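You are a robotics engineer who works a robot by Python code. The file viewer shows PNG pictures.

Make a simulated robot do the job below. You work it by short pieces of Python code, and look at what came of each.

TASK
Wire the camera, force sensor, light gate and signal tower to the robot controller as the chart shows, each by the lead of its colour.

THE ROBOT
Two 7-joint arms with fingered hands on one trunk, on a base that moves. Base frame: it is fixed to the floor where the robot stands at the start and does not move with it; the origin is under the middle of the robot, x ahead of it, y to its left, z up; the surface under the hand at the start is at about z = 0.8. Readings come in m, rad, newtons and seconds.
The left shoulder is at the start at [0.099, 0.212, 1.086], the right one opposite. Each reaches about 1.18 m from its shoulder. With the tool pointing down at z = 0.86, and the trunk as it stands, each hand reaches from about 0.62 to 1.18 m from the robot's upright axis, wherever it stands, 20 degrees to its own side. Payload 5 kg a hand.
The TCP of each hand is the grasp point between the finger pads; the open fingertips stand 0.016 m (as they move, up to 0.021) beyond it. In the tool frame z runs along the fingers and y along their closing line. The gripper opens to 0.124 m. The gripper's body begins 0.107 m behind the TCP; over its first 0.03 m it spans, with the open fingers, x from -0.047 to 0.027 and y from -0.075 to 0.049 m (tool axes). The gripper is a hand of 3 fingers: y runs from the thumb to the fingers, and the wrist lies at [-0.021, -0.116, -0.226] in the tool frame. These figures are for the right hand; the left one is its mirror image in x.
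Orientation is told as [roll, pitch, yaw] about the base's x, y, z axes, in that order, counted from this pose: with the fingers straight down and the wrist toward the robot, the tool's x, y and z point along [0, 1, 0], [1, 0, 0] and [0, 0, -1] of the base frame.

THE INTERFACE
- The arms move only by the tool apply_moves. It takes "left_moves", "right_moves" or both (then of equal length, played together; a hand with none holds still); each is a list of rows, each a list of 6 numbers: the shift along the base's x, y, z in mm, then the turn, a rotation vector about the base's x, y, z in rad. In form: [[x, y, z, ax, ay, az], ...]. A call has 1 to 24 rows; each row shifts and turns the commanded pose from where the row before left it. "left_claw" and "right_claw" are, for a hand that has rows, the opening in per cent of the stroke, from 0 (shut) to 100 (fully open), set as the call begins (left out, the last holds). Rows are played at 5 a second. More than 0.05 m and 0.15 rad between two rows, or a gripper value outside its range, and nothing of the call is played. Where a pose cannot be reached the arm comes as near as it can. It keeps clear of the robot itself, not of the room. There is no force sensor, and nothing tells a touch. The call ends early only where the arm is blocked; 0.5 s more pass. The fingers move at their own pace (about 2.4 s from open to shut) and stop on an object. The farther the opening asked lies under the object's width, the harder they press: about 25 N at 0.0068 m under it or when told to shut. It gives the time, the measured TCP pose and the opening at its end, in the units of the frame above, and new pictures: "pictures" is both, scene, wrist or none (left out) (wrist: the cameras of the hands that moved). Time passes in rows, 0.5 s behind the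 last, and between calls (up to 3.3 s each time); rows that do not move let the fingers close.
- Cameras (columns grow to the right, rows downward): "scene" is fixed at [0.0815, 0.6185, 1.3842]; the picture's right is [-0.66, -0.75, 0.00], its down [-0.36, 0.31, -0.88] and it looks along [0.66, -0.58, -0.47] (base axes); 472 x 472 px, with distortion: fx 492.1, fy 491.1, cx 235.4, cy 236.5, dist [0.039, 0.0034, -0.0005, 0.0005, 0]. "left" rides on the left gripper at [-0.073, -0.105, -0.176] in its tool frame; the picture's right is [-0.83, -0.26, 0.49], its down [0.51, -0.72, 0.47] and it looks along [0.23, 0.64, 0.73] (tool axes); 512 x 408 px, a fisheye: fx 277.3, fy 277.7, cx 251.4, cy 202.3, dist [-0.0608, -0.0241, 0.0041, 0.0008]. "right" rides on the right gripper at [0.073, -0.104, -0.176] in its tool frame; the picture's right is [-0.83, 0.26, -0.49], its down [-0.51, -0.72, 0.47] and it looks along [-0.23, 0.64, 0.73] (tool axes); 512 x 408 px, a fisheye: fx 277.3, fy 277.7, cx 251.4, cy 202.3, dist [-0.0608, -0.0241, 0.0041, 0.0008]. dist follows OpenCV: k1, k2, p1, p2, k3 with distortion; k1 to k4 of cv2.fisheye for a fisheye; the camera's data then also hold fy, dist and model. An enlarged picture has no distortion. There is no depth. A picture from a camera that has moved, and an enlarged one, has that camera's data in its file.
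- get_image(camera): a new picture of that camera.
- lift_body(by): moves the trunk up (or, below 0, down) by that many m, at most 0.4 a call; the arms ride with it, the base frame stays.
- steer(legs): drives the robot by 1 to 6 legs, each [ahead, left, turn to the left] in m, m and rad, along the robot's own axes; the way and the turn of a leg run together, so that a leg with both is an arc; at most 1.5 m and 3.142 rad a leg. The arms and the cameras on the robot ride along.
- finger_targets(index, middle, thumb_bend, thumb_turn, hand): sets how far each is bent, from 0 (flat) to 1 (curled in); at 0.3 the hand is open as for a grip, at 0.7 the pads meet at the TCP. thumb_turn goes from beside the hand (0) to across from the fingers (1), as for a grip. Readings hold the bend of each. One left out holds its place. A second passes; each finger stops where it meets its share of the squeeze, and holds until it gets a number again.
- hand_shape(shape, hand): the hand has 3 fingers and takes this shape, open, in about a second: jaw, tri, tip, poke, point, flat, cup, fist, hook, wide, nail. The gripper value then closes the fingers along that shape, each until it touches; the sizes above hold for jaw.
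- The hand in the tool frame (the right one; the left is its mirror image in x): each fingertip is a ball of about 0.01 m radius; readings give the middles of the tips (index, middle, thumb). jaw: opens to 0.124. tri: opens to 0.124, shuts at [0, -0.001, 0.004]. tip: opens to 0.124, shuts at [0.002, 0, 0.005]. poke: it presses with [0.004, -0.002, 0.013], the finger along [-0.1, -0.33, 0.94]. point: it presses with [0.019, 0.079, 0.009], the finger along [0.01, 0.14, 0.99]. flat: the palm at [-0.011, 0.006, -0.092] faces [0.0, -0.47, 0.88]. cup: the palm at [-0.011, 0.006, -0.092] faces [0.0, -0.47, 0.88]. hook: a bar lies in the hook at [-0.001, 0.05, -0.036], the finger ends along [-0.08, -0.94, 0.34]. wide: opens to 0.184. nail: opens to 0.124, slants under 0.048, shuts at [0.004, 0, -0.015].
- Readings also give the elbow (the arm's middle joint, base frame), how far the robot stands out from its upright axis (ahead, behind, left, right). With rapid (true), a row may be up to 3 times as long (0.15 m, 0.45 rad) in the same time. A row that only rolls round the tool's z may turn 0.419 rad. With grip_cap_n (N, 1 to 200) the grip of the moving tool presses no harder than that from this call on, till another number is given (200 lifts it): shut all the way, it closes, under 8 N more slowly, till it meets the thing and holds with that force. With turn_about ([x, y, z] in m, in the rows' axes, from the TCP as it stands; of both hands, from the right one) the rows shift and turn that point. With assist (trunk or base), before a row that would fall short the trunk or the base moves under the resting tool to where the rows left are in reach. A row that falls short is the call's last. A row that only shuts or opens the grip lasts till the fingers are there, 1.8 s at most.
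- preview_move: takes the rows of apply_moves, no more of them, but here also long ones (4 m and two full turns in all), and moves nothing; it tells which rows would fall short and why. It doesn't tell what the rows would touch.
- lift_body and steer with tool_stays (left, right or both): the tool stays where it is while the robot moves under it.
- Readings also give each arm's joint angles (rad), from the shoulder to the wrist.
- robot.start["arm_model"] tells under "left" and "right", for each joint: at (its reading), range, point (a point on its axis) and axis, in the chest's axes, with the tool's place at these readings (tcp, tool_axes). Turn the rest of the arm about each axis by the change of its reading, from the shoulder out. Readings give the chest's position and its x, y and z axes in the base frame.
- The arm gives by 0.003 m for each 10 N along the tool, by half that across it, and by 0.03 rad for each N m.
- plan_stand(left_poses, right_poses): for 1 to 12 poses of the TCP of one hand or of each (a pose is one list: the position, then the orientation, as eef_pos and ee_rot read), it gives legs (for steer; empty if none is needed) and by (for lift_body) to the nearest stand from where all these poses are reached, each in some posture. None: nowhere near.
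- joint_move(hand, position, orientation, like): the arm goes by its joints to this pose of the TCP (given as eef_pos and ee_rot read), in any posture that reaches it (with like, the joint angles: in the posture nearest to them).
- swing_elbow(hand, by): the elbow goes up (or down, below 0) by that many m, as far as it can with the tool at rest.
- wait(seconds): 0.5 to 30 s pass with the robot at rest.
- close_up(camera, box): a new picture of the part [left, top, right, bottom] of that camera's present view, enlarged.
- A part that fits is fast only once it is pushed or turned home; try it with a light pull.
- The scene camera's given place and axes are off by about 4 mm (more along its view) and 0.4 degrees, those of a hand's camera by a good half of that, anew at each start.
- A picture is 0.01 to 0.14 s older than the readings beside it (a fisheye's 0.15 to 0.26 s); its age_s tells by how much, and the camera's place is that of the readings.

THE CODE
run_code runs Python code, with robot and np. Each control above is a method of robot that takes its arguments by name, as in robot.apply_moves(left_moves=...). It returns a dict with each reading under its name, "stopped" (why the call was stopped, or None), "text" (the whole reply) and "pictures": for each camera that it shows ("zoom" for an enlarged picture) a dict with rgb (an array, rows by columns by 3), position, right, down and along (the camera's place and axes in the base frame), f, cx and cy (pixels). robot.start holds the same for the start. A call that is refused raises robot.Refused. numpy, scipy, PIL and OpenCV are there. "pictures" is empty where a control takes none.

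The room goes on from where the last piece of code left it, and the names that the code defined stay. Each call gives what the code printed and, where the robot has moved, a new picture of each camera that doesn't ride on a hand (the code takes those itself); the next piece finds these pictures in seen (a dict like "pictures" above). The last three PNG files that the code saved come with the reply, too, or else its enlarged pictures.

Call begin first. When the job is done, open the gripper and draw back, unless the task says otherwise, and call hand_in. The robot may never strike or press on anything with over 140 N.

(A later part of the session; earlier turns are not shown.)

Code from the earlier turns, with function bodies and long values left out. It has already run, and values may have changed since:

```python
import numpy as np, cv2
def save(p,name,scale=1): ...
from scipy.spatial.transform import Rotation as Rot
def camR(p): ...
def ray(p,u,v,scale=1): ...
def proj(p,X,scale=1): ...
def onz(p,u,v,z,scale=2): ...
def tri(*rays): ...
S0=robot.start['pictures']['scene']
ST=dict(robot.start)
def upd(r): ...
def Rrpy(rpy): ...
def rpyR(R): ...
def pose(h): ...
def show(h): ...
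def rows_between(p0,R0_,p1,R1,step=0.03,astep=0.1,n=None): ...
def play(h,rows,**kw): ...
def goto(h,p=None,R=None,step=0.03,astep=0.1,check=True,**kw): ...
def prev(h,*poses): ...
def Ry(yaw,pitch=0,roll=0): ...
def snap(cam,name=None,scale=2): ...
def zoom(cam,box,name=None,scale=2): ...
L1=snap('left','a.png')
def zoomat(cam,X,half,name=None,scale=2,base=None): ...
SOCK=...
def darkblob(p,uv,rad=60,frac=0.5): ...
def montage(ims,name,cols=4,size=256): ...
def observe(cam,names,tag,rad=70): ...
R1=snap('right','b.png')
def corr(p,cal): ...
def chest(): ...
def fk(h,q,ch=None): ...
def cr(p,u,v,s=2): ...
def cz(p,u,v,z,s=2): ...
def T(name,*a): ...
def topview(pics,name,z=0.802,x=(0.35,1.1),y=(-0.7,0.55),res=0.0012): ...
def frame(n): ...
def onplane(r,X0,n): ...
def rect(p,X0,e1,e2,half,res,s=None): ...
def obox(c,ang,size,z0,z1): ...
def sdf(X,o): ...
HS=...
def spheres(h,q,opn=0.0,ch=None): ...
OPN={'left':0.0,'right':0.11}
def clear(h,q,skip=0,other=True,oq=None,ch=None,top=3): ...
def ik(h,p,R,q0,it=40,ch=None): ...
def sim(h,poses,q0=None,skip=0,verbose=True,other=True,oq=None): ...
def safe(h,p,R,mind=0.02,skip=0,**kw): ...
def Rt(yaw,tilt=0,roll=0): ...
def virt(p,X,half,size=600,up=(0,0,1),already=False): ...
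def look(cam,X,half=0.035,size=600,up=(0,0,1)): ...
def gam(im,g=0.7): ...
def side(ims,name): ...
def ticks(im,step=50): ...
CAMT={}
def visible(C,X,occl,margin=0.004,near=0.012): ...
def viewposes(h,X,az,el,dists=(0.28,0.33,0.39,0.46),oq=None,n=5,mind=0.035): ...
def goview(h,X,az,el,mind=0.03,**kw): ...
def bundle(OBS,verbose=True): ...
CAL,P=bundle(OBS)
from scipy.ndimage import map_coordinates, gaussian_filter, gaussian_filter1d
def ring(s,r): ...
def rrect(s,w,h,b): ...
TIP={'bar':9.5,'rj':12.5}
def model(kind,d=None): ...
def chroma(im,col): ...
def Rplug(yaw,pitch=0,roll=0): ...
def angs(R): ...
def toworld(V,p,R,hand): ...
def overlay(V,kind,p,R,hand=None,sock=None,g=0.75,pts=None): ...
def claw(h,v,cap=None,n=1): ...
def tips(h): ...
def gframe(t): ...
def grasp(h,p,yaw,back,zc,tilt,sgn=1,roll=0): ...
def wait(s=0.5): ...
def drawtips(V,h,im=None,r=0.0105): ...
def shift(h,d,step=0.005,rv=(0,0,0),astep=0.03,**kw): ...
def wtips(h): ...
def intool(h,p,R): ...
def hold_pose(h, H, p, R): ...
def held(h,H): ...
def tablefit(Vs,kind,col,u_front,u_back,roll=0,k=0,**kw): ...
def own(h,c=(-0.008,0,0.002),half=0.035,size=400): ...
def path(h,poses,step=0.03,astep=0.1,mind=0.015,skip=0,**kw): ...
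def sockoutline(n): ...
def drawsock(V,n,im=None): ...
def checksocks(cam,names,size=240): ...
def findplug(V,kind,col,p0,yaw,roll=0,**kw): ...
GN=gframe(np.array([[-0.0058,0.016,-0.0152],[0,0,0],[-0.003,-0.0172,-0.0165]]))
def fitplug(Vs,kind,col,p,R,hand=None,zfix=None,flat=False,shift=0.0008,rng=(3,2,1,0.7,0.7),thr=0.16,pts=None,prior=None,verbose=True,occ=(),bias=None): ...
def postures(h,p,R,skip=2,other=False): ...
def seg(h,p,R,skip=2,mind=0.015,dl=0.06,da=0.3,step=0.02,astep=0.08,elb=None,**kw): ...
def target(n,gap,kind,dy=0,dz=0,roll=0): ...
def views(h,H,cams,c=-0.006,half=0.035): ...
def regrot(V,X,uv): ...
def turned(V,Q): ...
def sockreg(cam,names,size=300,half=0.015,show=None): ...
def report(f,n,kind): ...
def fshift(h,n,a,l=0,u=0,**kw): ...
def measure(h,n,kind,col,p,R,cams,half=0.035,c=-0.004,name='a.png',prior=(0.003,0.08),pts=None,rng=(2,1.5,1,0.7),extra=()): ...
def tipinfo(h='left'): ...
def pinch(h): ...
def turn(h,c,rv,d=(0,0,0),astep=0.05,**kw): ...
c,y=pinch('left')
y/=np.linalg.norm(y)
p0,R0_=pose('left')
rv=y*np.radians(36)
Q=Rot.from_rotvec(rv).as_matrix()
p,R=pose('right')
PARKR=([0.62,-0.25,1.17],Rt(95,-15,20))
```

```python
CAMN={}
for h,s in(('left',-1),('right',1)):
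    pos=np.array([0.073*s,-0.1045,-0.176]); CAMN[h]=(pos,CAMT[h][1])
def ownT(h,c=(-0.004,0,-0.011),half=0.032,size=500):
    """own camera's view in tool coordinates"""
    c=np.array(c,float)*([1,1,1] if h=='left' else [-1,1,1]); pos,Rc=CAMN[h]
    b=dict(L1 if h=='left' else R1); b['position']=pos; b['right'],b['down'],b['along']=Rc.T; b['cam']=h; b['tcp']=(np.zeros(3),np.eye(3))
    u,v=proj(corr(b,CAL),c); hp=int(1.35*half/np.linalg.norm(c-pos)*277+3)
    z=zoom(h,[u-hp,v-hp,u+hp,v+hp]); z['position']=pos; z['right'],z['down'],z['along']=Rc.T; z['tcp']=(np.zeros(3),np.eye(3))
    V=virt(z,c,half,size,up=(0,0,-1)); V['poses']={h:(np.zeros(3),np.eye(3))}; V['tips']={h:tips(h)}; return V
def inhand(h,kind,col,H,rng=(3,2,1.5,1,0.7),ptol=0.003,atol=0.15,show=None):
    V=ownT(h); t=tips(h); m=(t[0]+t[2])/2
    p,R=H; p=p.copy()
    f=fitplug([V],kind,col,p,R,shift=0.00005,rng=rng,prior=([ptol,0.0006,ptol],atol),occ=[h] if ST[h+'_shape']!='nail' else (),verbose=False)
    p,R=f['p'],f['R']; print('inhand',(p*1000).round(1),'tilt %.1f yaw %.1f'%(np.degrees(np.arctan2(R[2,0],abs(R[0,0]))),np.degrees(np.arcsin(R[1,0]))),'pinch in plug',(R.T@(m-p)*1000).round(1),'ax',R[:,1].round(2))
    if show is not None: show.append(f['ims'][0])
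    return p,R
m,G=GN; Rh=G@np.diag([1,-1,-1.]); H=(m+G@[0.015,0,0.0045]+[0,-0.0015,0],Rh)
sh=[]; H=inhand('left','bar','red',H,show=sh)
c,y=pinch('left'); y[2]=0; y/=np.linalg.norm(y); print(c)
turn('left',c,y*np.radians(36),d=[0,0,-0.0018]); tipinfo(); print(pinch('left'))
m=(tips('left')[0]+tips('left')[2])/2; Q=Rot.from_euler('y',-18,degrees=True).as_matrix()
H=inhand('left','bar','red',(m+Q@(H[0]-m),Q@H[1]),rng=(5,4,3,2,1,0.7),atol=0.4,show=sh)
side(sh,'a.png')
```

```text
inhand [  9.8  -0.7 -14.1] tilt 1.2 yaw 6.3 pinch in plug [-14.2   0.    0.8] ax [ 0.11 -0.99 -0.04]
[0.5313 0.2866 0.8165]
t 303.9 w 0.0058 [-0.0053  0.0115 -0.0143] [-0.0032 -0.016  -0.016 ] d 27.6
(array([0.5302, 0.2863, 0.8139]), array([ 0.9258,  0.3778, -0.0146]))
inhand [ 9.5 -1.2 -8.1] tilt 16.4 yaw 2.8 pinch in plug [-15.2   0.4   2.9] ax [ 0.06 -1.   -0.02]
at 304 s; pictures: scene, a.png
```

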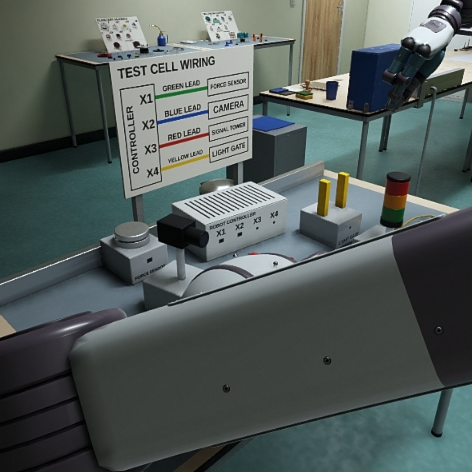

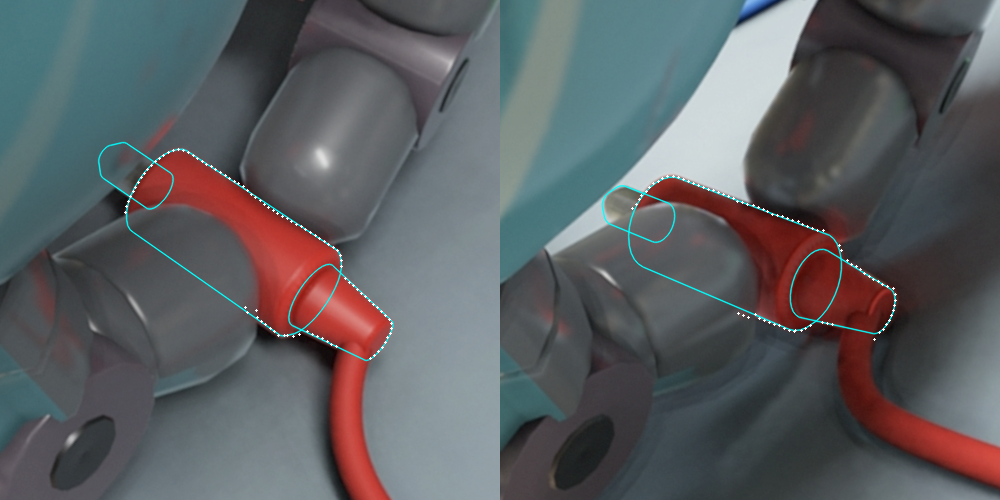

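```python
HS[5]=[-0.013,0.036,-0.042,0.0135]
def nailS(on):
    global HS
    if on: HS[:4]=[[0.005,0.014,-0.015,0.0105],[0.003,-0.015,-0.017,0.0105],[0.005,0.035,-0.02,0.014],[0.002,-0.043,-0.022,0.016]]
    else: HS[:4]=[[0,0.017,0.005,0.0105],[0,-0.017,0.003,0.0105],[0,0.031,-0.022,0.016],[0,-0.028,-0.025,0.016]]
nailS(True); OPN['left']=0.0
def level(H):
    """fix the free roll of a round plug so that its side axis follows the pinch line"""
    x=H[1][:,0]; y=np.array([0,-1.,0])*np.sign(x[0]); y=y-x*(x@y); y/=np.linalg.norm(y); return H[0],np.array([x,y,np.cross(x,y)]).T
H=level(H)
shift('left',[0,0,0.04],step=0.008)
ws=[hold_pose('left',H,[0.55,0.22,0.87],Rplug(90)),hold_pose('left',H,[0.55,0.0,0.88],Rplug(45)),hold_pose('left',H,[0.49,-0.17,0.875],Rplug(10,0,-8)),hold_pose('left',H,*target('ST',0.03,'bar',dz=0.01,roll=-8))]
print(ws[-1][1][:,1])
_=sim('left',ws+[hold_pose('left',H,*target('ST',-0.009,'bar',roll=-8))],skip=0)
```

```text
shift [ 0.  0. 40.] got [ 0.6 -0.7 40.3] at [0.5286 0.2981 0.8446] w 0.0056
[ 0.1001 -0.9852  0.139 ]
[0.5515 0.2132 0.8596] err 0.000 path (0.046, 'table', 'hand3') end [(0.062, 'table', 'hand0'), (0.083, 'camhead', 'hand8'), (0.087, 'cambox', 'hand4')] q [ 1.67  0.95 -1.84  2.31  0.44 -1.55  1.47] elb [0.35 0.58 1.2 ]
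[ 0.5463 -0.0059  0.8696] err 0.000 path (0.063, 'table', 'hand0') end [(0.072, 'table', 'hand0'), (0.166, 'st', 'hand4'), (0.175, 'tower', 'hand9')] q [ 1.75  0.64 -1.89  2.26  0.44 -1.23  1.06] elb [0.45 0.47 1.2 ]
[ 0.4838 -0.1741  0.8649] err 0.000 path (0.042, 'st', 'hand2') end [(0.042, 'st', 'hand2'), (0.065, 'table', 'hand3'), (0.072, 'tower', 'hand5')] q [ 1.74  0.42 -1.94  2.18  0.37 -0.85  0.81] elb [0.49 0.38 1.19]
[ 0.4882 -0.2783  0.8443] err 0.000 path (0.035, 'st', 'hand5') end [(0.035, 'st', 'hand5'), (0.044, 'table', 'hand3'), (0.064, 'tower', 'hand5')] q [ 1.74  0.2  -1.94  1.97  0.45 -0.74  0.75] elb [0.52 0.27 1.19]
[ 0.5272 -0.2763  0.8343] err 0.000 path (0.0, 'st', 'hand3') end [(0.0, 'st', 'hand3'), (0.025, 'tower', 'hand5'), (0.033, 'table', 'hand3')] q [ 1.76  0.21 -1.96  1.89  0.49 -0.65  0.71] elb [0.52 0.28 1.19]
at 306 s; pictures: scene
```

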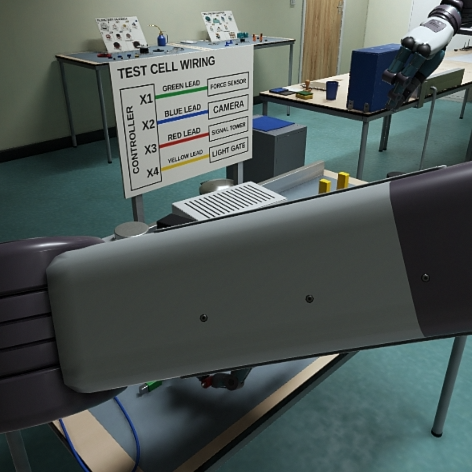

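```python
def goview(h,X,az,el,mind=0.04,pmind=0.035,n=8,**kw):
    c=viewposes(h,X,az,el,mind=mind,n=n,**kw); p0,R0_=pose(h); zs=1.13
    for cost,p,R,D,cl,q in c:
        Rm=Rot.from_rotvec(0.5*Rot.from_matrix(R@R0_.T).as_rotvec()).as_matrix()@R0_
        for pth in ([(p,R)],[((p+p0)/2+[0,0,0.08],Rm),(p,R)],[(np.r_[p0[:2],max(p0[2],zs)],R0_),(np.r_[p[:2],max(p[2],zs)],R),(p,R)],[(np.r_[0.5,p0[1],max(p0[2],zs)],R0_),(np.r_[0.5,p[1],max(p[2],zs)],R),(p,R)]):
            qq,res=sim(h,pth,verbose=False)
            if max(r[0] for r in res)<0.003 and min(r[1][0] for r in res)>min(pmind,clear(h,ST[h+'_joint angles'])[0][0]-0.002):
                rows=[]; a,A=p0,R0_
                for b,B in pth: rows+=rows_between(a,A,b,B,n=1); a,A=b,B
                if 'every row is in reach' not in robot.preview_move(**{h+'_moves':rows})['text']: continue
                for b,B in pth:
                    if np.linalg.norm(b-pose(h)[0])>0.004 or np.linalg.norm(Rot.from_matrix(B@pose(h)[1].T).as_rotvec())>0.03:
                        seg(h,b,B,skip=0,mind=0.022,dl=0.12,da=0.45,step=0.035,astep=0.12)
                print('view D',D); return True
    print('NO VIEW',len(c)); return False
qx,_=sim('left',ws,verbose=False)
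goview('right',SOCK['ST'],250,25,oq=qx)
sh=checksocks('right',['ST'],300)
for w in ws: seg('left',*w,skip=0,dl=0.12,elb=1.18)
H=level(inhand('left','bar','red',H,show=sh))
Vs=views('left',H,['right','scene','left'],c=0.012,half=0.045); p,R=held('left',H)
side([drawsock(V,'ST',overlay(V,'bar',p,R,g=0.6)) for V in Vs],'a.png'); montage(sh,'b.png',2,400)
```

```text
right [ 0.6244 -0.4362  1.1306] [-35.8   0.3  80.1] w 0.0074 q [1.925, 1.595, -1.477, 2.049, -1.243, 0.812, 1.871] elb [0.0805, -0.6905, 1.3022] t 308.0
  clear [(0.148, 'tower', 'hand2'), (0.23, 'lgp', 'hand2')]
right [ 0.6238 -0.4372  0.8622] [-35.9  -0.1  80.2] w 0.0074 q [1.527, 1.478, -1.655, 1.913, -1.154, 0.318, 1.485] elb [0.1284, -0.6879, 1.26] t 311.0
  clear [(0.061, 'table', 'hand0'), (0.063, 'st', 'hand4')]
view D 0.28
ST None; 
left [0.5499 0.2131 0.8597] [16.5  0.1  2.6] w 0.0051 q [1.677, 0.948, -1.847, 2.304, 0.443, -1.55, 1.478] elb [0.3459, 0.5817, 1.203] t 313.7
  clear [(0.062, 'table', 'hand0'), (0.084, 'camhead', 'hand8')]
left [ 0.5483 -0.0069  0.8695] [ 16.3   0.2 -42.1] w 0.0051 q [1.761, 0.632, -1.895, 2.251, 0.45, -1.23, 1.073] elb [0.4519, 0.4671, 1.2063] t 317.4
  clear [(0.072, 'table', 'hand0'), (0.165, 'st', 'hand4')]
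left [ 0.4831 -0.1731  0.8638] [ 16.   -7.7 -76.8] w 0.0055 q [1.754, 0.417, -1.943, 2.182, 0.363, -0.855, 0.829] elb [0.4943, 0.3767, 1.1949] t 320.6
  clear [(0.041, 'st', 'hand2'), (0.064, 'table', 'hand3')]
left [ 0.4886 -0.2781  0.8451] [ 16.3  -8.2 -84.6] w 0.0046 q [1.758, 0.201, -1.95, 1.972, 0.44, -0.735, 0.757] elb [0.5188, 0.2741, 1.1906] t 322.5
  clear [(0.035, 'st', 'hand5'), (0.043, 'table', 'hand3')]
inhand [ 9.8 -1.1 -9.3] tilt 9.2 yaw 5.3 pinch in plug [-15.5  -0.4   3.2] ax [ 0.09 -1.    0.03]
at 323 s; pictures: scene, a.png, b.png
```

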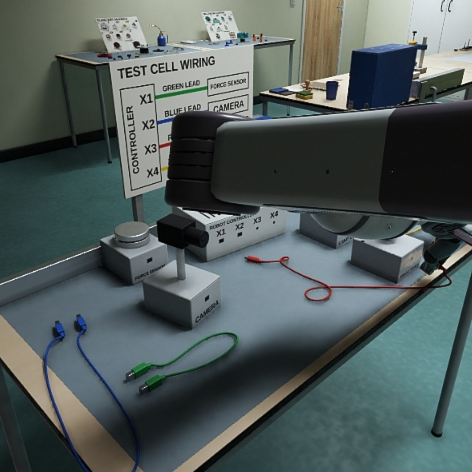

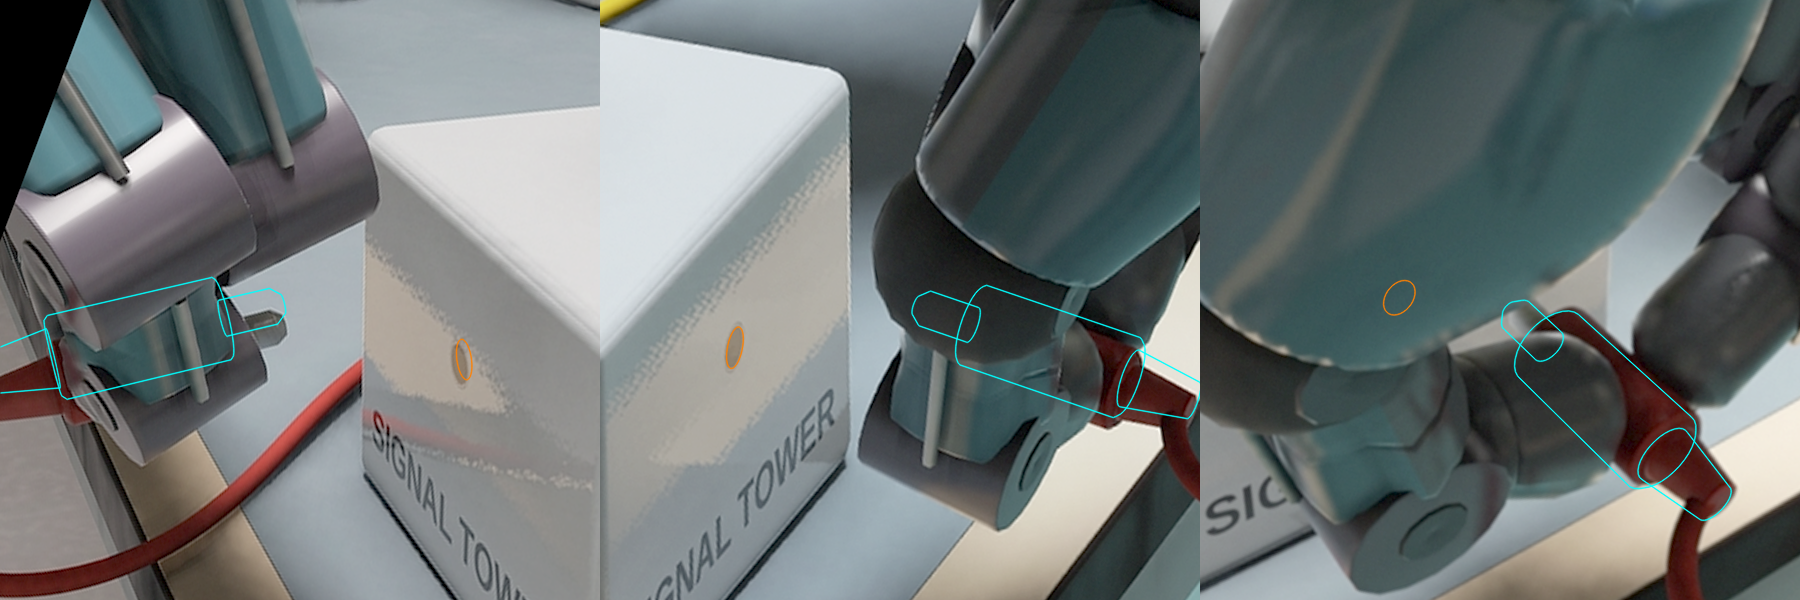

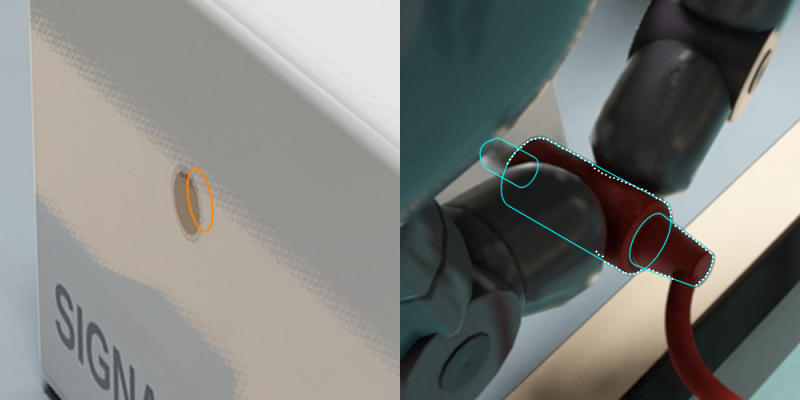

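```python
def sockfind(V,n,rng=0.0045):
    g=np.log(gaussian_filter(V['rgb'].astype(float).mean(2),1.0)+10); O=sockoutline(n)
    if len(O)==4: O=np.vstack([O[i]+(O[(i+1)%4]-O[i])*np.linspace(0.1,0.9,9)[:,None] for i in range(4)])
    uv=proj(V,O); c=proj(V,SOCK[n]); tg=np.roll(uv,-1,0)-np.roll(uv,1,0); nr=np.c_[tg[:,1],-tg[:,0]]; nr/=np.linalg.norm(nr,axis=1)[:,None]
    if ((uv-c)*nr).sum()<0: nr=-nr
    ppm=V['f']/np.linalg.norm(np.array(SOCK[n])-V['position'])/1000; best=np.zeros(2); e=0.25*ppm
    for r_,st in ((rng*1000*ppm,1.0),(1.5,0.2)):
        a=np.arange(-r_,r_+1e-6,st); D=np.stack(np.meshgrid(a,a),-1).reshape(-1,2)+best; P=uv[None]+D[:,None]
        s=map_coordinates(g,(P+e*nr)[...,::-1].reshape(-1,2).T,order=1,mode='nearest')-map_coordinates(g,(P-e*nr)[...,::-1].reshape(-1,2).T,order=1,mode='nearest')
        s=s.reshape(len(D),-1); s=(np.sign(s)*np.sqrt(np.abs(s))).mean(1); best=D[s.argmax()]
    return c+best,s.max(),best/ppm
def sockreg(cam,names,size=300,half=0.015,show=None):
    qs=[]
    for n in names:
        V=look(cam,SOCK[n],half,size); uv,sc,off=sockfind(V,n); Q=regrot(V,SOCK[n],uv); print(' reg',cam,n,off.round(2),'score %.2f'%sc)
        if sc>0.15: qs.append(Rot.from_matrix(Q).as_rotvec())
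        if show is not None: show.append(drawsock(turned(V,Q),n))
    if not qs: print('  NO REG')
    return Rot.from_rotvec(np.mean(qs,0)).as_matrix() if qs else np.eye(3)
def ownW(h):
    V=ownT(h); t,Q=pose(h); W=turned(V,Q); W['position']=t+Q@V['position']; W['poses']={h:(t,Q)}; return W
claw('left',0,cap=8)
w=hold_pose('left',H,*target('ST',0.015,'bar',dz=0.003,roll=-12)); seg('left',*w,skip=4,mind=0.005); wait()
sh=[]; H=level(inhand('left','bar','red',H,show=sh))
p,R=held('left',H); Vs=views('left',H,['right','scene'],c=0.0,half=0.04)
Ws=[turned(Vs[0],sockreg('right',['ST'],show=sh)),turned(Vs[1],sockreg('scene',['ST'],show=sh))]
side([ticks(drawsock(V,'ST',overlay(V,'bar',p,R,g=0.6))) for V in Ws],'a.png'); montage(sh,'b.png',3,400)
```

```text
left [ 0.5029 -0.2774  0.8372] [  7.4 -11.7 -81.3] w 0.0041 q [1.733, 0.243, -1.93, 1.908, 0.527, -0.578, 0.763] elb [0.5156, 0.2952, 1.1787] t 324.1
  clear [(0.013, 'st', 'hand5'), (0.035, 'tower', 'hand9')]
inhand [ 9.5 -1.  -9.2] tilt 9.5 yaw 5.6 pinch in plug [-15.1  -0.6   3.1] ax [ 0.1  -1.    0.02]
 reg right ST [-0.67  0.41] score 0.44
 reg scene ST [-0.09  0.01] score 0.40
at 325 s; pictures: scene, a.png, b.png
```

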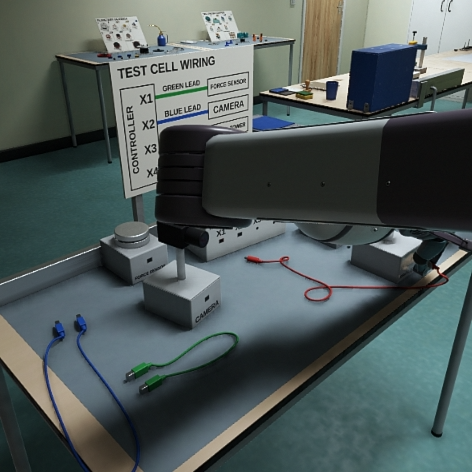

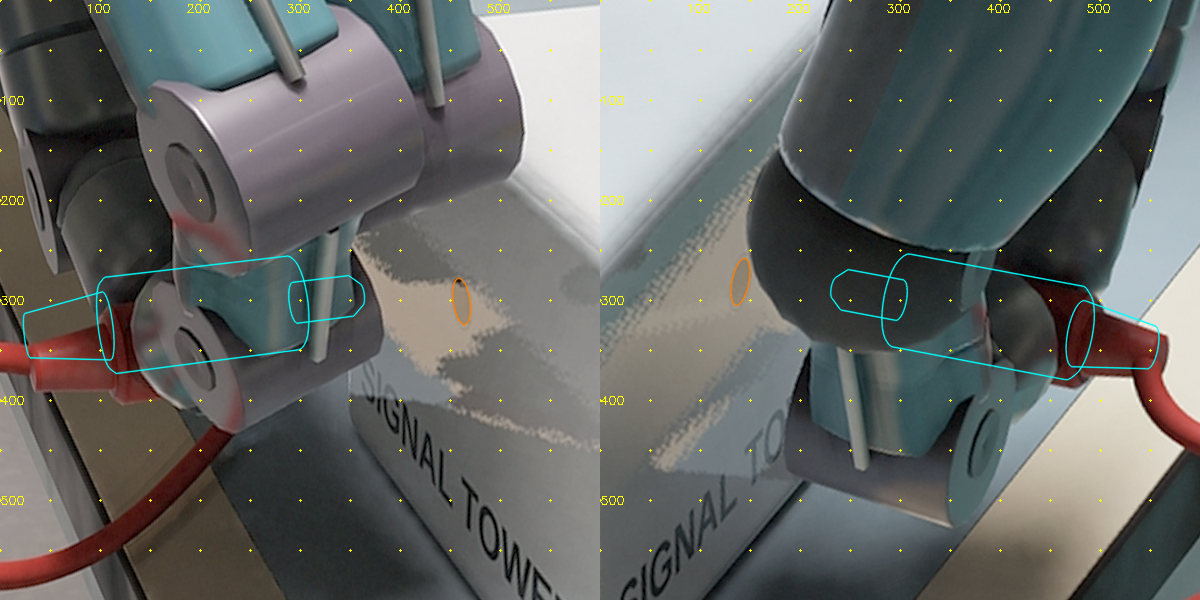

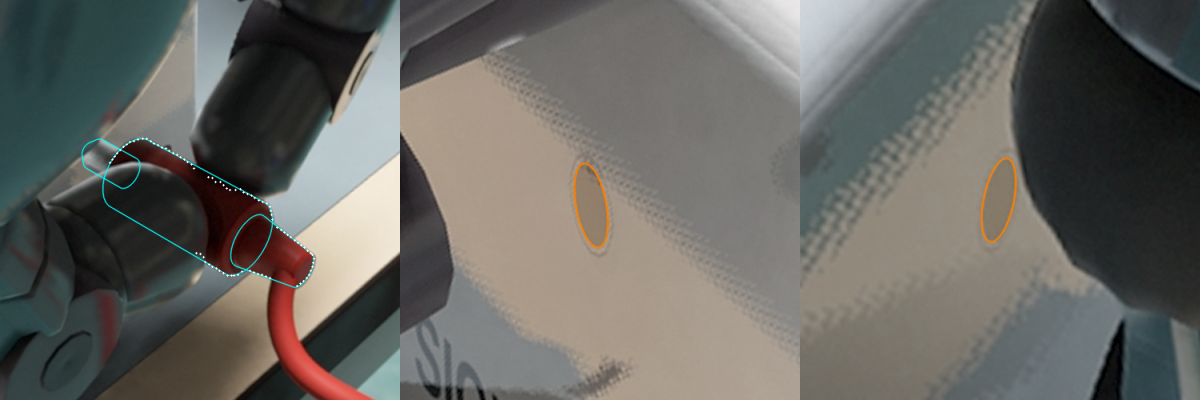

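```python
goview('right',SOCK['ST'],264,15,dists=(0.28,0.33,0.39))
def gather(h,n,p,R,cams,half=0.035,c=-0.008,sh=None):
    Ws=[]
    for cam,refs in cams.items():
        if cam==h and not refs: Ws.append(ownW(h)); continue
        V=look(cam,p+c*R[:,0],half); V['tips']={h:tips(h)}
        Ws.append(turned(V,sockreg(cam,refs,show=sh)) if refs else V)
    return Ws
sh=[]; p,R=held('left',H); p=p+[0,0,-0.003]
Ws=gather('left','ST',p,R,{'right':['ST'],'scene':['ST'],'left':[]},sh=sh)
montage([ticks(drawsock(V,'ST',overlay(V,'bar',p,R,g=0.6))) for V in Ws[:2]],'a.png',2,600); montage(sh,'b.png',3,300)
```

```text
OFF by [0.9 3.3 0.1]
right [ 0.6629 -0.3914  0.8873] [-36.8 -30.5  93. ] w 0.0074 q [1.258, 1.335, -1.388, 1.585, -0.051, 0.805, 0.569] elb [0.1748, -0.6665, 1.2078] t 326.8
  clear [(0.056, 'st', 'hand2'), (0.061, 'table', 'hand3')]
view D 0.28
 reg right ST [-1.91 -0.93] score 0.22
 reg scene ST [-0.05 -0.01] score 0.41
at 327 s; pictures: scene, a.png, b.png
```

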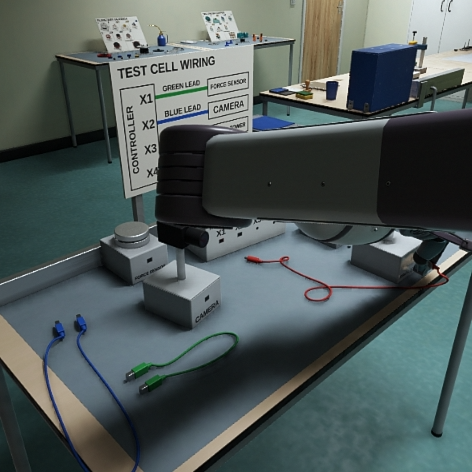

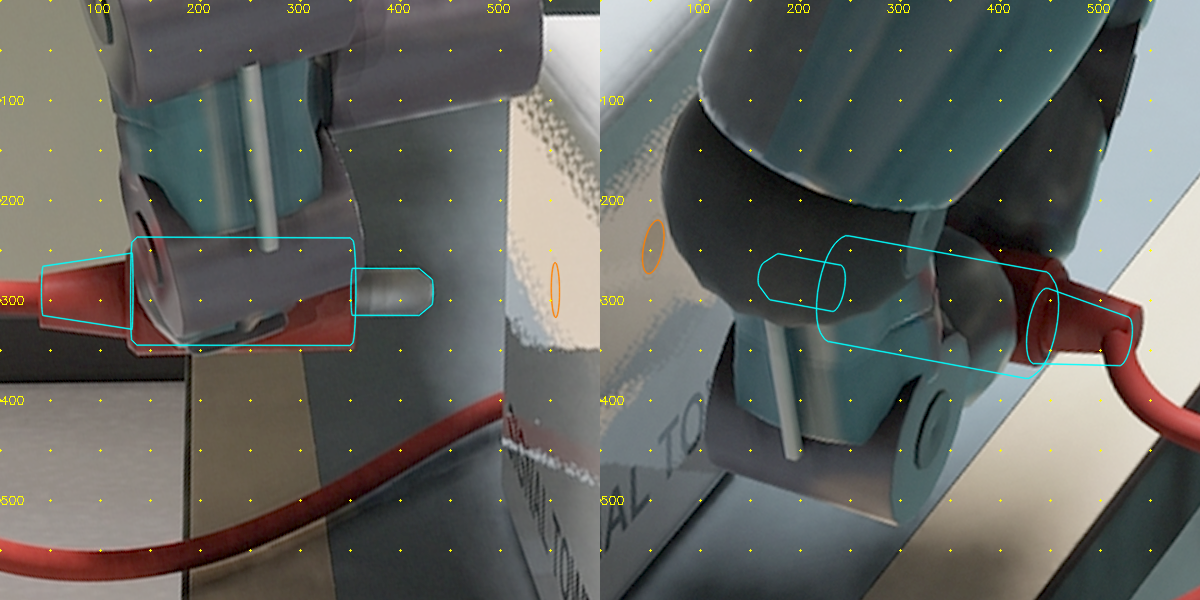

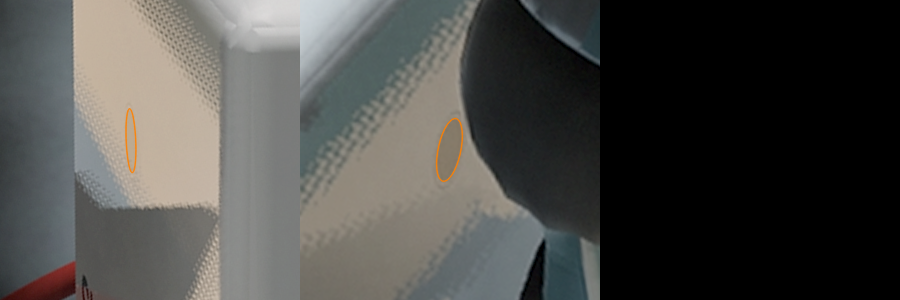

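```python
def stretch(im,lo=2,hi=98):
    g=im.astype(float); a,b=np.percentile(g,[lo,hi]); return np.clip((g-a)/(b-a)*255,0,255).astype(np.uint8)
V=look('right',SOCK['ST'],0.008,400); uv,sc,off=sockfind(V,'ST'); print(uv,sc,off)
sub=V['rgb'].copy(); g=sub.astype(float); m=np.median(g[150:250,150:250],axis=(0,1)); en=np.clip((g-m)*8+128,0,255).astype(np.uint8)
side([en,drawsock(turned(V,regrot(V,SOCK['ST'],uv)),'ST',en.copy())],'b.png')
def fitj(Ws,h,kind,col,p,R,sig,pts=None,rng=(2.5,2,1.5,1,0.7),prior=(0.004,0.08)):
    return fitplug(Ws,kind,col,p,R,shift=np.repeat(sig,2),rng=rng,prior=prior,pts=pts)
f=fitj(Ws,'left','bar','red',p+[0,-0.002,0],R,[0.0002,0.0002,0.003],pts=[(0,[9.3,0,0],np.array([433,289]))]); report(f,'ST','bar')
montage([drawsock(V,'ST',im) for V,im in zip(Ws,f['ims'])],'a.png',3,600)
```

```text
[151.3 175.5] 0.22530475930376037 [-1.928 -0.96 ]
fit [ 0.5104 -0.276   0.8448] [  3.6   0.5 -11.9] n [80, 54, 87] med 0.06 offs [[-0.0, 0.1], [-0.0, -0.0], [-2.1, -0.7]] bias [-0.01  0.01  0.05]
tip rel socket [ahead,left,up] mm [-14.53  -1.71   0.48] yaw,pitch,roll [  0.6   0.5 -11.9]
at 327 s; pictures: b.png, a.png
```

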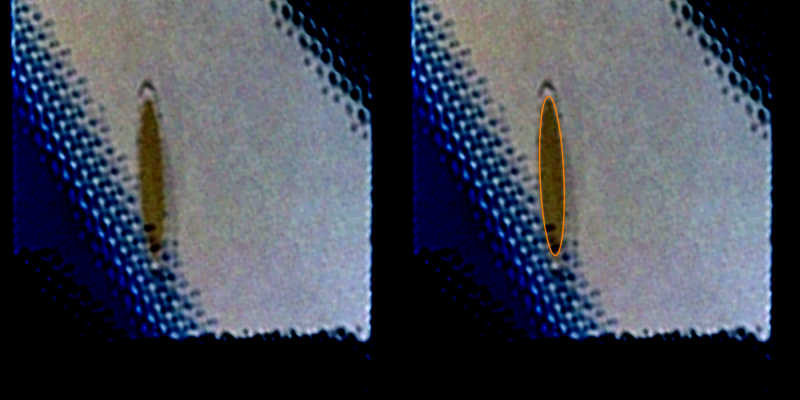

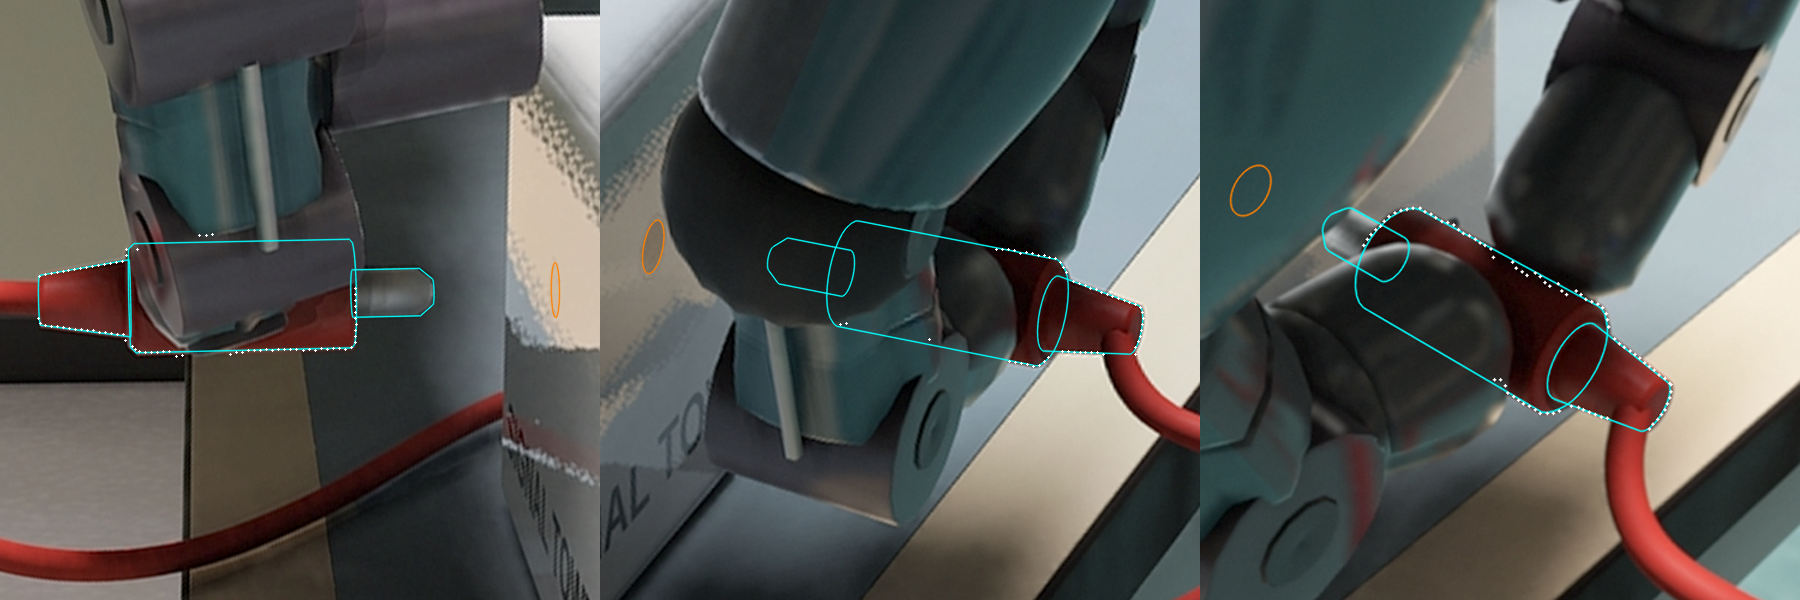

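```python
def step(h,n,kind,col,f,d,cams,sig,rv=None,name='a.png',stepsz=0.005,rng=(2,1.5,1,0.7),half=0.035,pts=None):
    F=frame(n); dw=F@np.array(d)/1000; p,R=f['p'],f['R']
    if rv is not None:
        tip=p+R[:,0]*TIP[kind]/1000; rw=F@np.radians(rv); turn(h,tip,rw,dw); Q=Rot.from_rotvec(rw).as_matrix(); p=tip+Q@(p-tip); R=Q@R
    elif np.any(d): shift(h,dw,step=stepsz)
    p=p+dw; Ws=gather(h,n,p,R,cams,half=half); g=fitj(Ws,h,kind,col,p,R,sig,rng=rng,pts=pts); g['e'],g['a']=report(g,n,kind); g['Ws']=Ws
    montage([drawsock(V,n,im) for V,im in zip(Ws,g['ims'])],name,len(Ws),500); tipinfo(h); return g
CAMS={'right':['ST'],'scene':[],'left':[]}; SIG=[0.0002,0.0002,0.003]
f=step('left','ST','bar','red',f,[12.5,1.7,-0.5],CAMS,SIG)
```

```text
shift [12.4  2.4 -0.5] got [11.7  1.4 -0.4] at [ 0.5144 -0.2762  0.8369] w 0.0041
 reg right ST [1.85 0.81] score 0.25
fit [ 0.5216 -0.2709  0.845 ] [  4.1   0.3 -12. ] n [59, 51, 84] med 0.07 offs [[-0.2, 0.0], [-0.1, -0.0], [0.2, -2.2]] bias [ 0.22  0.01 -0.01]
tip rel socket [ahead,left,up] mm [-3.05  2.8   0.58] yaw,pitch,roll [  1.1   0.3 -12. ]
t 328.3 w 0.0041 [-0.0062  0.0114 -0.014 ] [-0.0035 -0.0153 -0.0155] d 26.9
at 328 s; pictures: scene, a.png
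```

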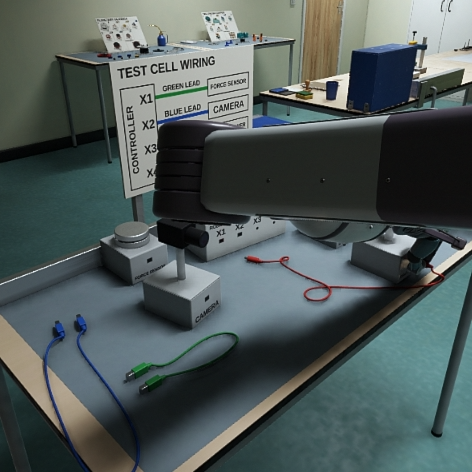

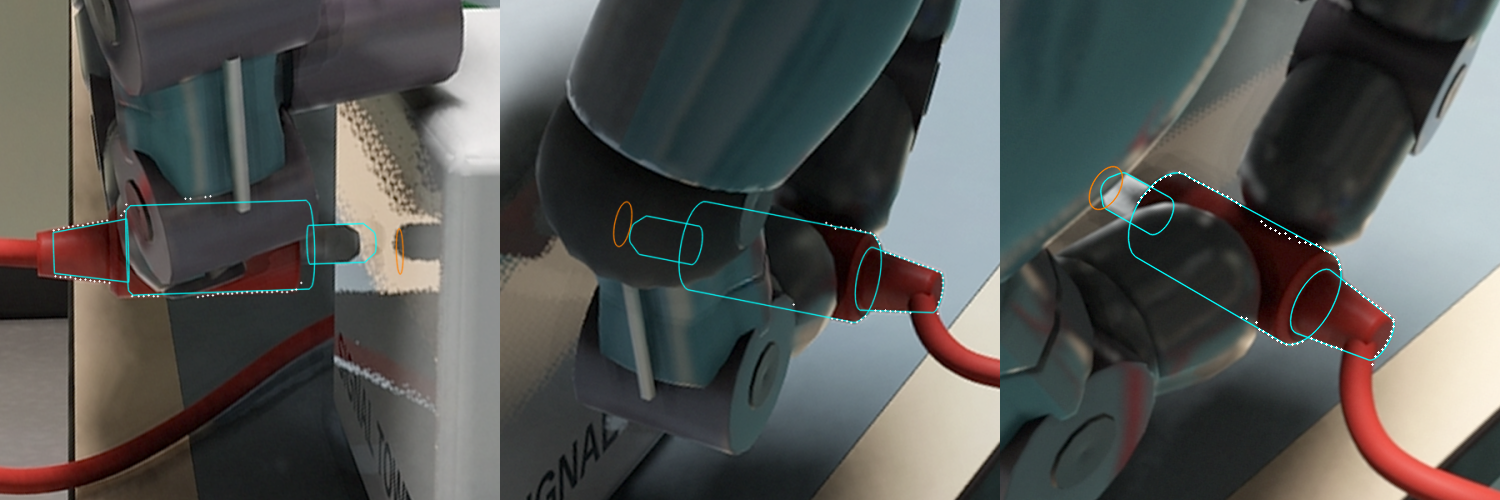

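```python
FROZ={}
def freeze(cam,V,Q):
    q=corr(V['src'],CAL); FROZ[cam]=dict(position=np.array(q['position']),R=Q@camR(q),ref=None)
def applyF(cam,p):
    p=dict(p); F=FROZ[cam]; p['position']=F['position']; p['right'],p['down'],p['along']=F['R'].T; return p
def lookF(cam,X,half=0.035,size=600):
    b=applyF(cam,{'left':L1,'right':R1,'scene':S0}[cam]); X=np.array(X,float); D=np.linalg.norm(X-b['position']); u,v=proj(b,X); H_,W_=b['rgb'].shape[:2]
    hp=int(max(1.3*half/D*b['f']+3,24)); u=np.clip(u,hp,W_-hp); v=np.clip(v,hp,H_-hp)
    z=applyF(cam,zoom(cam,[u-hp,v-hp,u+hp,v+hp])); return virt(z,X,half,size,already=True)
def edgeim(im):
    g=gaussian_filter(im.astype(np.float32).mean(2),1.5); return np.hypot(*np.gradient(np.log(g+15))).astype(np.float32)
def imshift(a,b,m=25):
    A,B=edgeim(a),edgeim(b); r=cv2.matchTemplate(B,A[m:-m,m:-m],cv2.TM_CCOEFF_NORMED); _,mx,_,(x,y)=cv2.minMaxLoc(r)
    if 0<x<2*m and 0<y<2*m:
        dx=0.5*(r[y,x-1]-r[y,x+1])/(r[y,x-1]-2*r[y,x]+r[y,x+1]); dy=0.5*(r[y-1,x]-r[y+1,x])/(r[y-1,x]-2*r[y,x]+r[y+1,x])
    else: dx=dy=0
    return np.array([x+dx-m,y+dy-m]),mx
def setref(cam,X,half=0.015): FROZ[cam]['ref']=(np.array(X),half,lookF(cam,X,half,300)['rgb'])
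def redrift(cam):
    if not FROZ[cam]['ref']: return
    X,half,im=FROZ[cam]['ref']; V=lookF(cam,X,half,300); d,sc=imshift(im,V['rgb']); print(' drift',cam,(d*half*2000/300).round(2),'%.2f'%sc)
    if sc>0.6: FROZ[cam]['R']=regrot(V,X,149.5+d)@FROZ[cam]['R']
freeze('right',V,regrot(V,SOCK['ST'],uv))
FROZ['scene']=dict(position=corr(S0,CAL)['position'],R=camR(corr(S0,CAL)),ref=None)
Xref=np.array(SOCK['ST'])+frame('ST')@[0,0.0,-0.024]
old=virt(applyF('right',Ws[0]['src']),Xref,0.012,300,already=True)['rgb']; FROZ['right']['ref']=(Xref,0.012,old)
side([old,lookF('right',Xref,0.012,300)['rgb']],'b.png')
def gather(h,n,p,R,cams,half=0.035,c=-0.008,sh=None):
    Ws=[]
    for cam in cams:
        if cam==h: Ws.append(ownW(h)); continue
        redrift(cam); V=lookF(cam,p+c*R[:,0],half); V['tips']={h:tips(h)}; Ws.append(V)
    return Ws
f['p']=f['p']+[0,-0.0025,0]
f=step('left','ST','bar','red',f,[0,0,0],CAMS,SIG,rng=(3,2,1.5,1,0.7))
```

```text
drift right [ 0.41 -0.78] 0.73
fit [ 0.5227 -0.2735  0.8432] [  3.8  -0.1 -12. ] n [82, 51, 84] med 0.06 offs [[-0.1, 0.1], [-0.2, -0.1], [-0.8, -1.7]] bias [0.02 0.02 0.11]
tip rel socket [ahead,left,up] mm [-2.07  0.16 -1.22] yaw,pitch,roll [  0.8  -0.1 -12. ]
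t 328.3 w 0.0041 [-0.0062  0.0114 -0.014 ] [-0.0035 -0.0153 -0.0155] d 26.9
at 328 s; pictures: b.png, a.png
```

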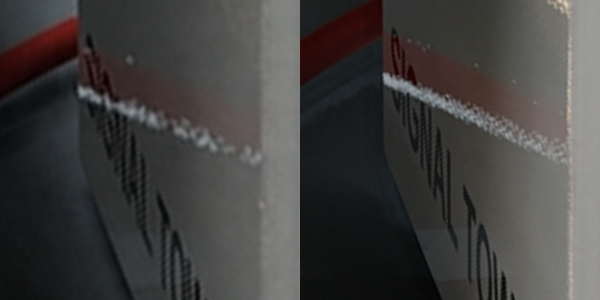

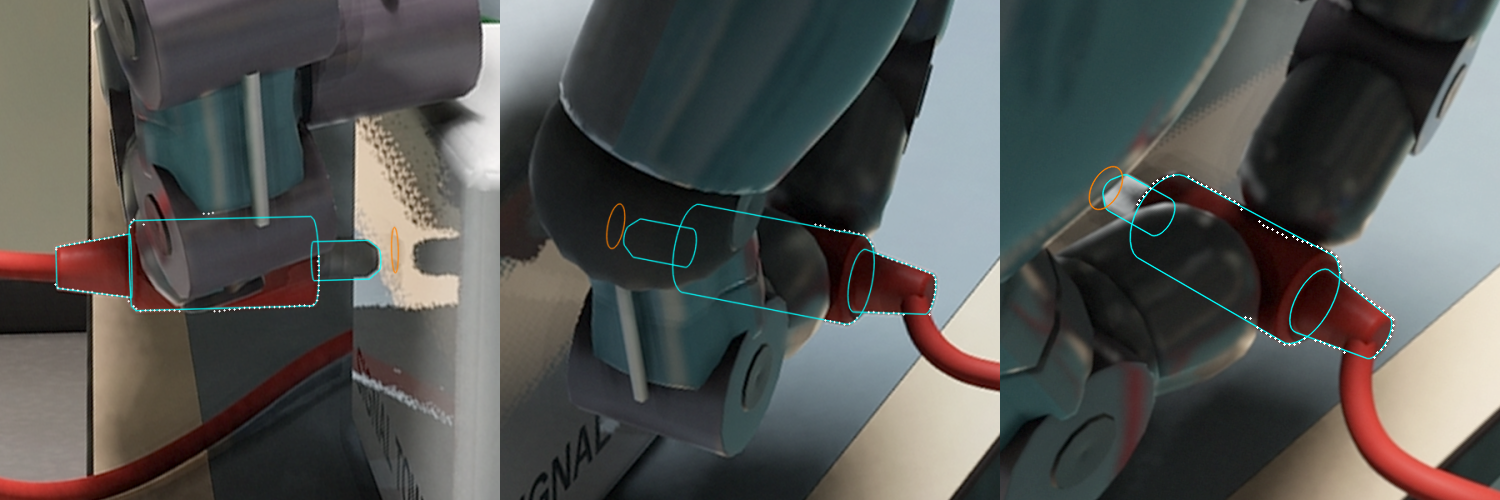

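```python
def enh(V,k=6,box=60):
    g=V['rgb'].astype(float); c=g.shape[0]//2; m=np.median(g[c-box:c+box,c-box//3:c+box//3],axis=(0,1)); return np.clip((g-m)*k+128,0,255).astype(np.uint8)
V=lookF('right',SOCK['ST'],0.008,400)
side([V['rgb'],ticks(enh(V)),drawsock(V,'ST',enh(V))],'a.png')
```

```text
at 328 s; pictures: a.png
```

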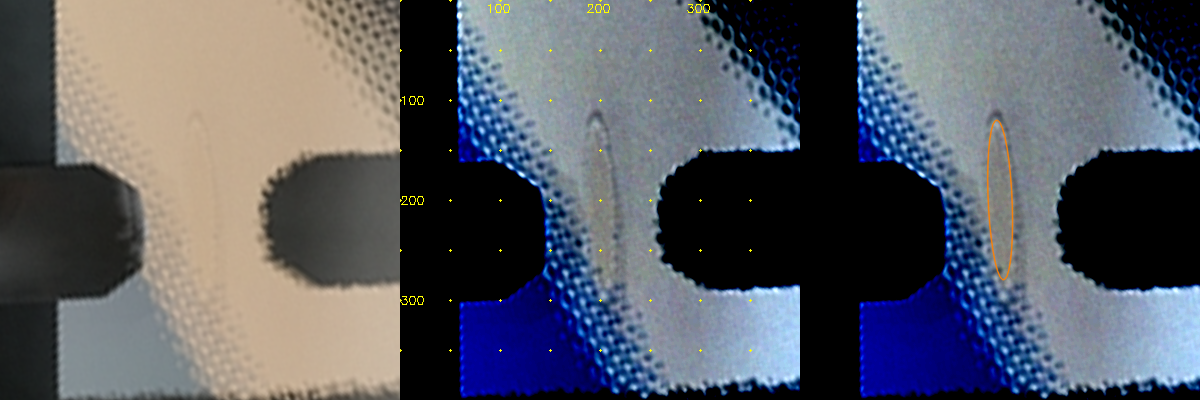

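```python
setref('right',Xref,0.012)
f=step('left','ST','bar','red',f,[1.0,0,1.2],CAMS,SIG,name='b.png')
if abs(f['e'][1])<0.7 and abs(f['e'][2])<0.7:
    f=step('left','ST','bar','red',f,[4,-f['e'][1]*0.5,-f['e'][2]],CAMS,SIG,stepsz=0.001,rng=(3,2,1.5,1,0.7))
```

```text
shift [1.  0.1 1.2] got [1.6 0.6 2.3] at [ 0.516  -0.2756  0.8392] w 0.0041
 drift right [-0.01  0.05] 0.95
fit [ 0.524  -0.2732  0.8451] [  3.9  -0.  -12. ] n [80, 52, 87] med 0.05 offs [[-0.2, 0.2], [-0.2, -0.1], [-1.3, -2.1]] bias [0.   0.02 0.12]
tip rel socket [ahead,left,up] mm [-0.82  0.36  0.69] yaw,pitch,roll [  0.9  -0.  -12. ]
t 329.1 w 0.0041 [-0.0062  0.0114 -0.014 ] [-0.0035 -0.0153 -0.0155] d 26.9
shift [ 4.   0.  -0.7] got [ 2.6 -1.5 -2.2] at [ 0.5186 -0.2771  0.837 ] w 0.0041
 drift right [0.16 0.11] 0.93
fit [ 0.5263 -0.2736  0.8439] [  3.2  -0.1 -12. ] n [84, 52, 84] med 0.05 offs [[-0.1, 0.1], [-0.1, -0.1], [-0.4, -1.6]] bias [0.01 0.03 0.06]
tip rel socket [ahead,left,up] mm [ 1.48 -0.2  -0.49] yaw,pitch,roll [  0.2  -0.1 -12. ]
t 330.8 w 0.0041 [-0.0062  0.0114 -0.014 ] [-0.0023 -0.0159 -0.0157] d 27.6
at 331 s; pictures: scene, b.png, a.png
```

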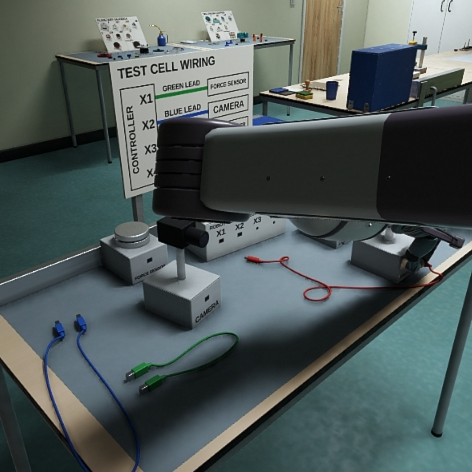

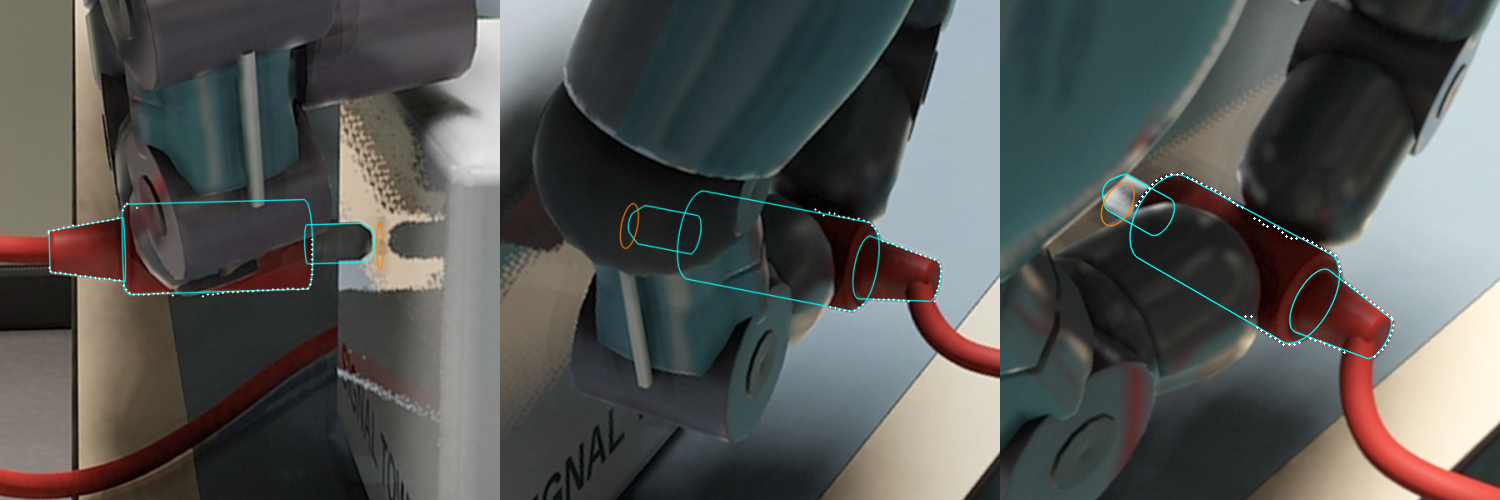

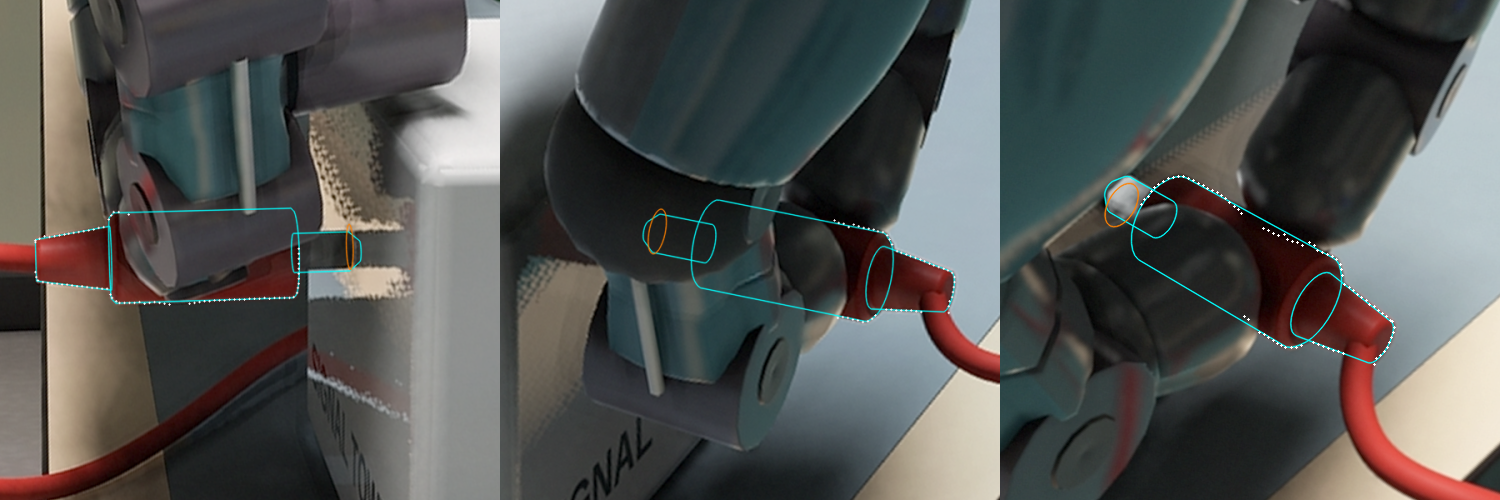

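```python
f=step('left','ST','bar','red',f,[2.5,0.1,0.4],CAMS,SIG,stepsz=0.001,rng=(3,2,1.5,1,0.7))
H2=inhand('left','bar','red',H)
```

```text
shift [2.5 0.2 0.4] got [2.2 1.  0.7] at [ 0.5208 -0.2761  0.8377] w 0.0038
 drift right [0.08 0.08] 0.93
fit [ 0.5274 -0.2738  0.8443] [  3.6  -1.4 -12.1] n [82, 54, 83] med 0.06 offs [[-0.1, 0.1], [-0.1, -0.1], [-1.0, -1.4]] bias [0.03 0.04 0.1 ]
tip rel socket [ahead,left,up] mm [ 2.59 -0.42 -0.38] yaw,pitch,roll [  0.6  -1.4 -12.1]
t 332.2 w 0.0038 [-0.0067  0.0115 -0.0141] [-0.0043 -0.0149 -0.016 ] d 26.6
inhand [ 8.2 -0.9 -8.7] tilt 10.5 yaw 4.8 pinch in plug [-14.6  -0.5   3.8] ax [ 0.08 -1.    0.01]
at 332 s; pictures: scene, a.png
```

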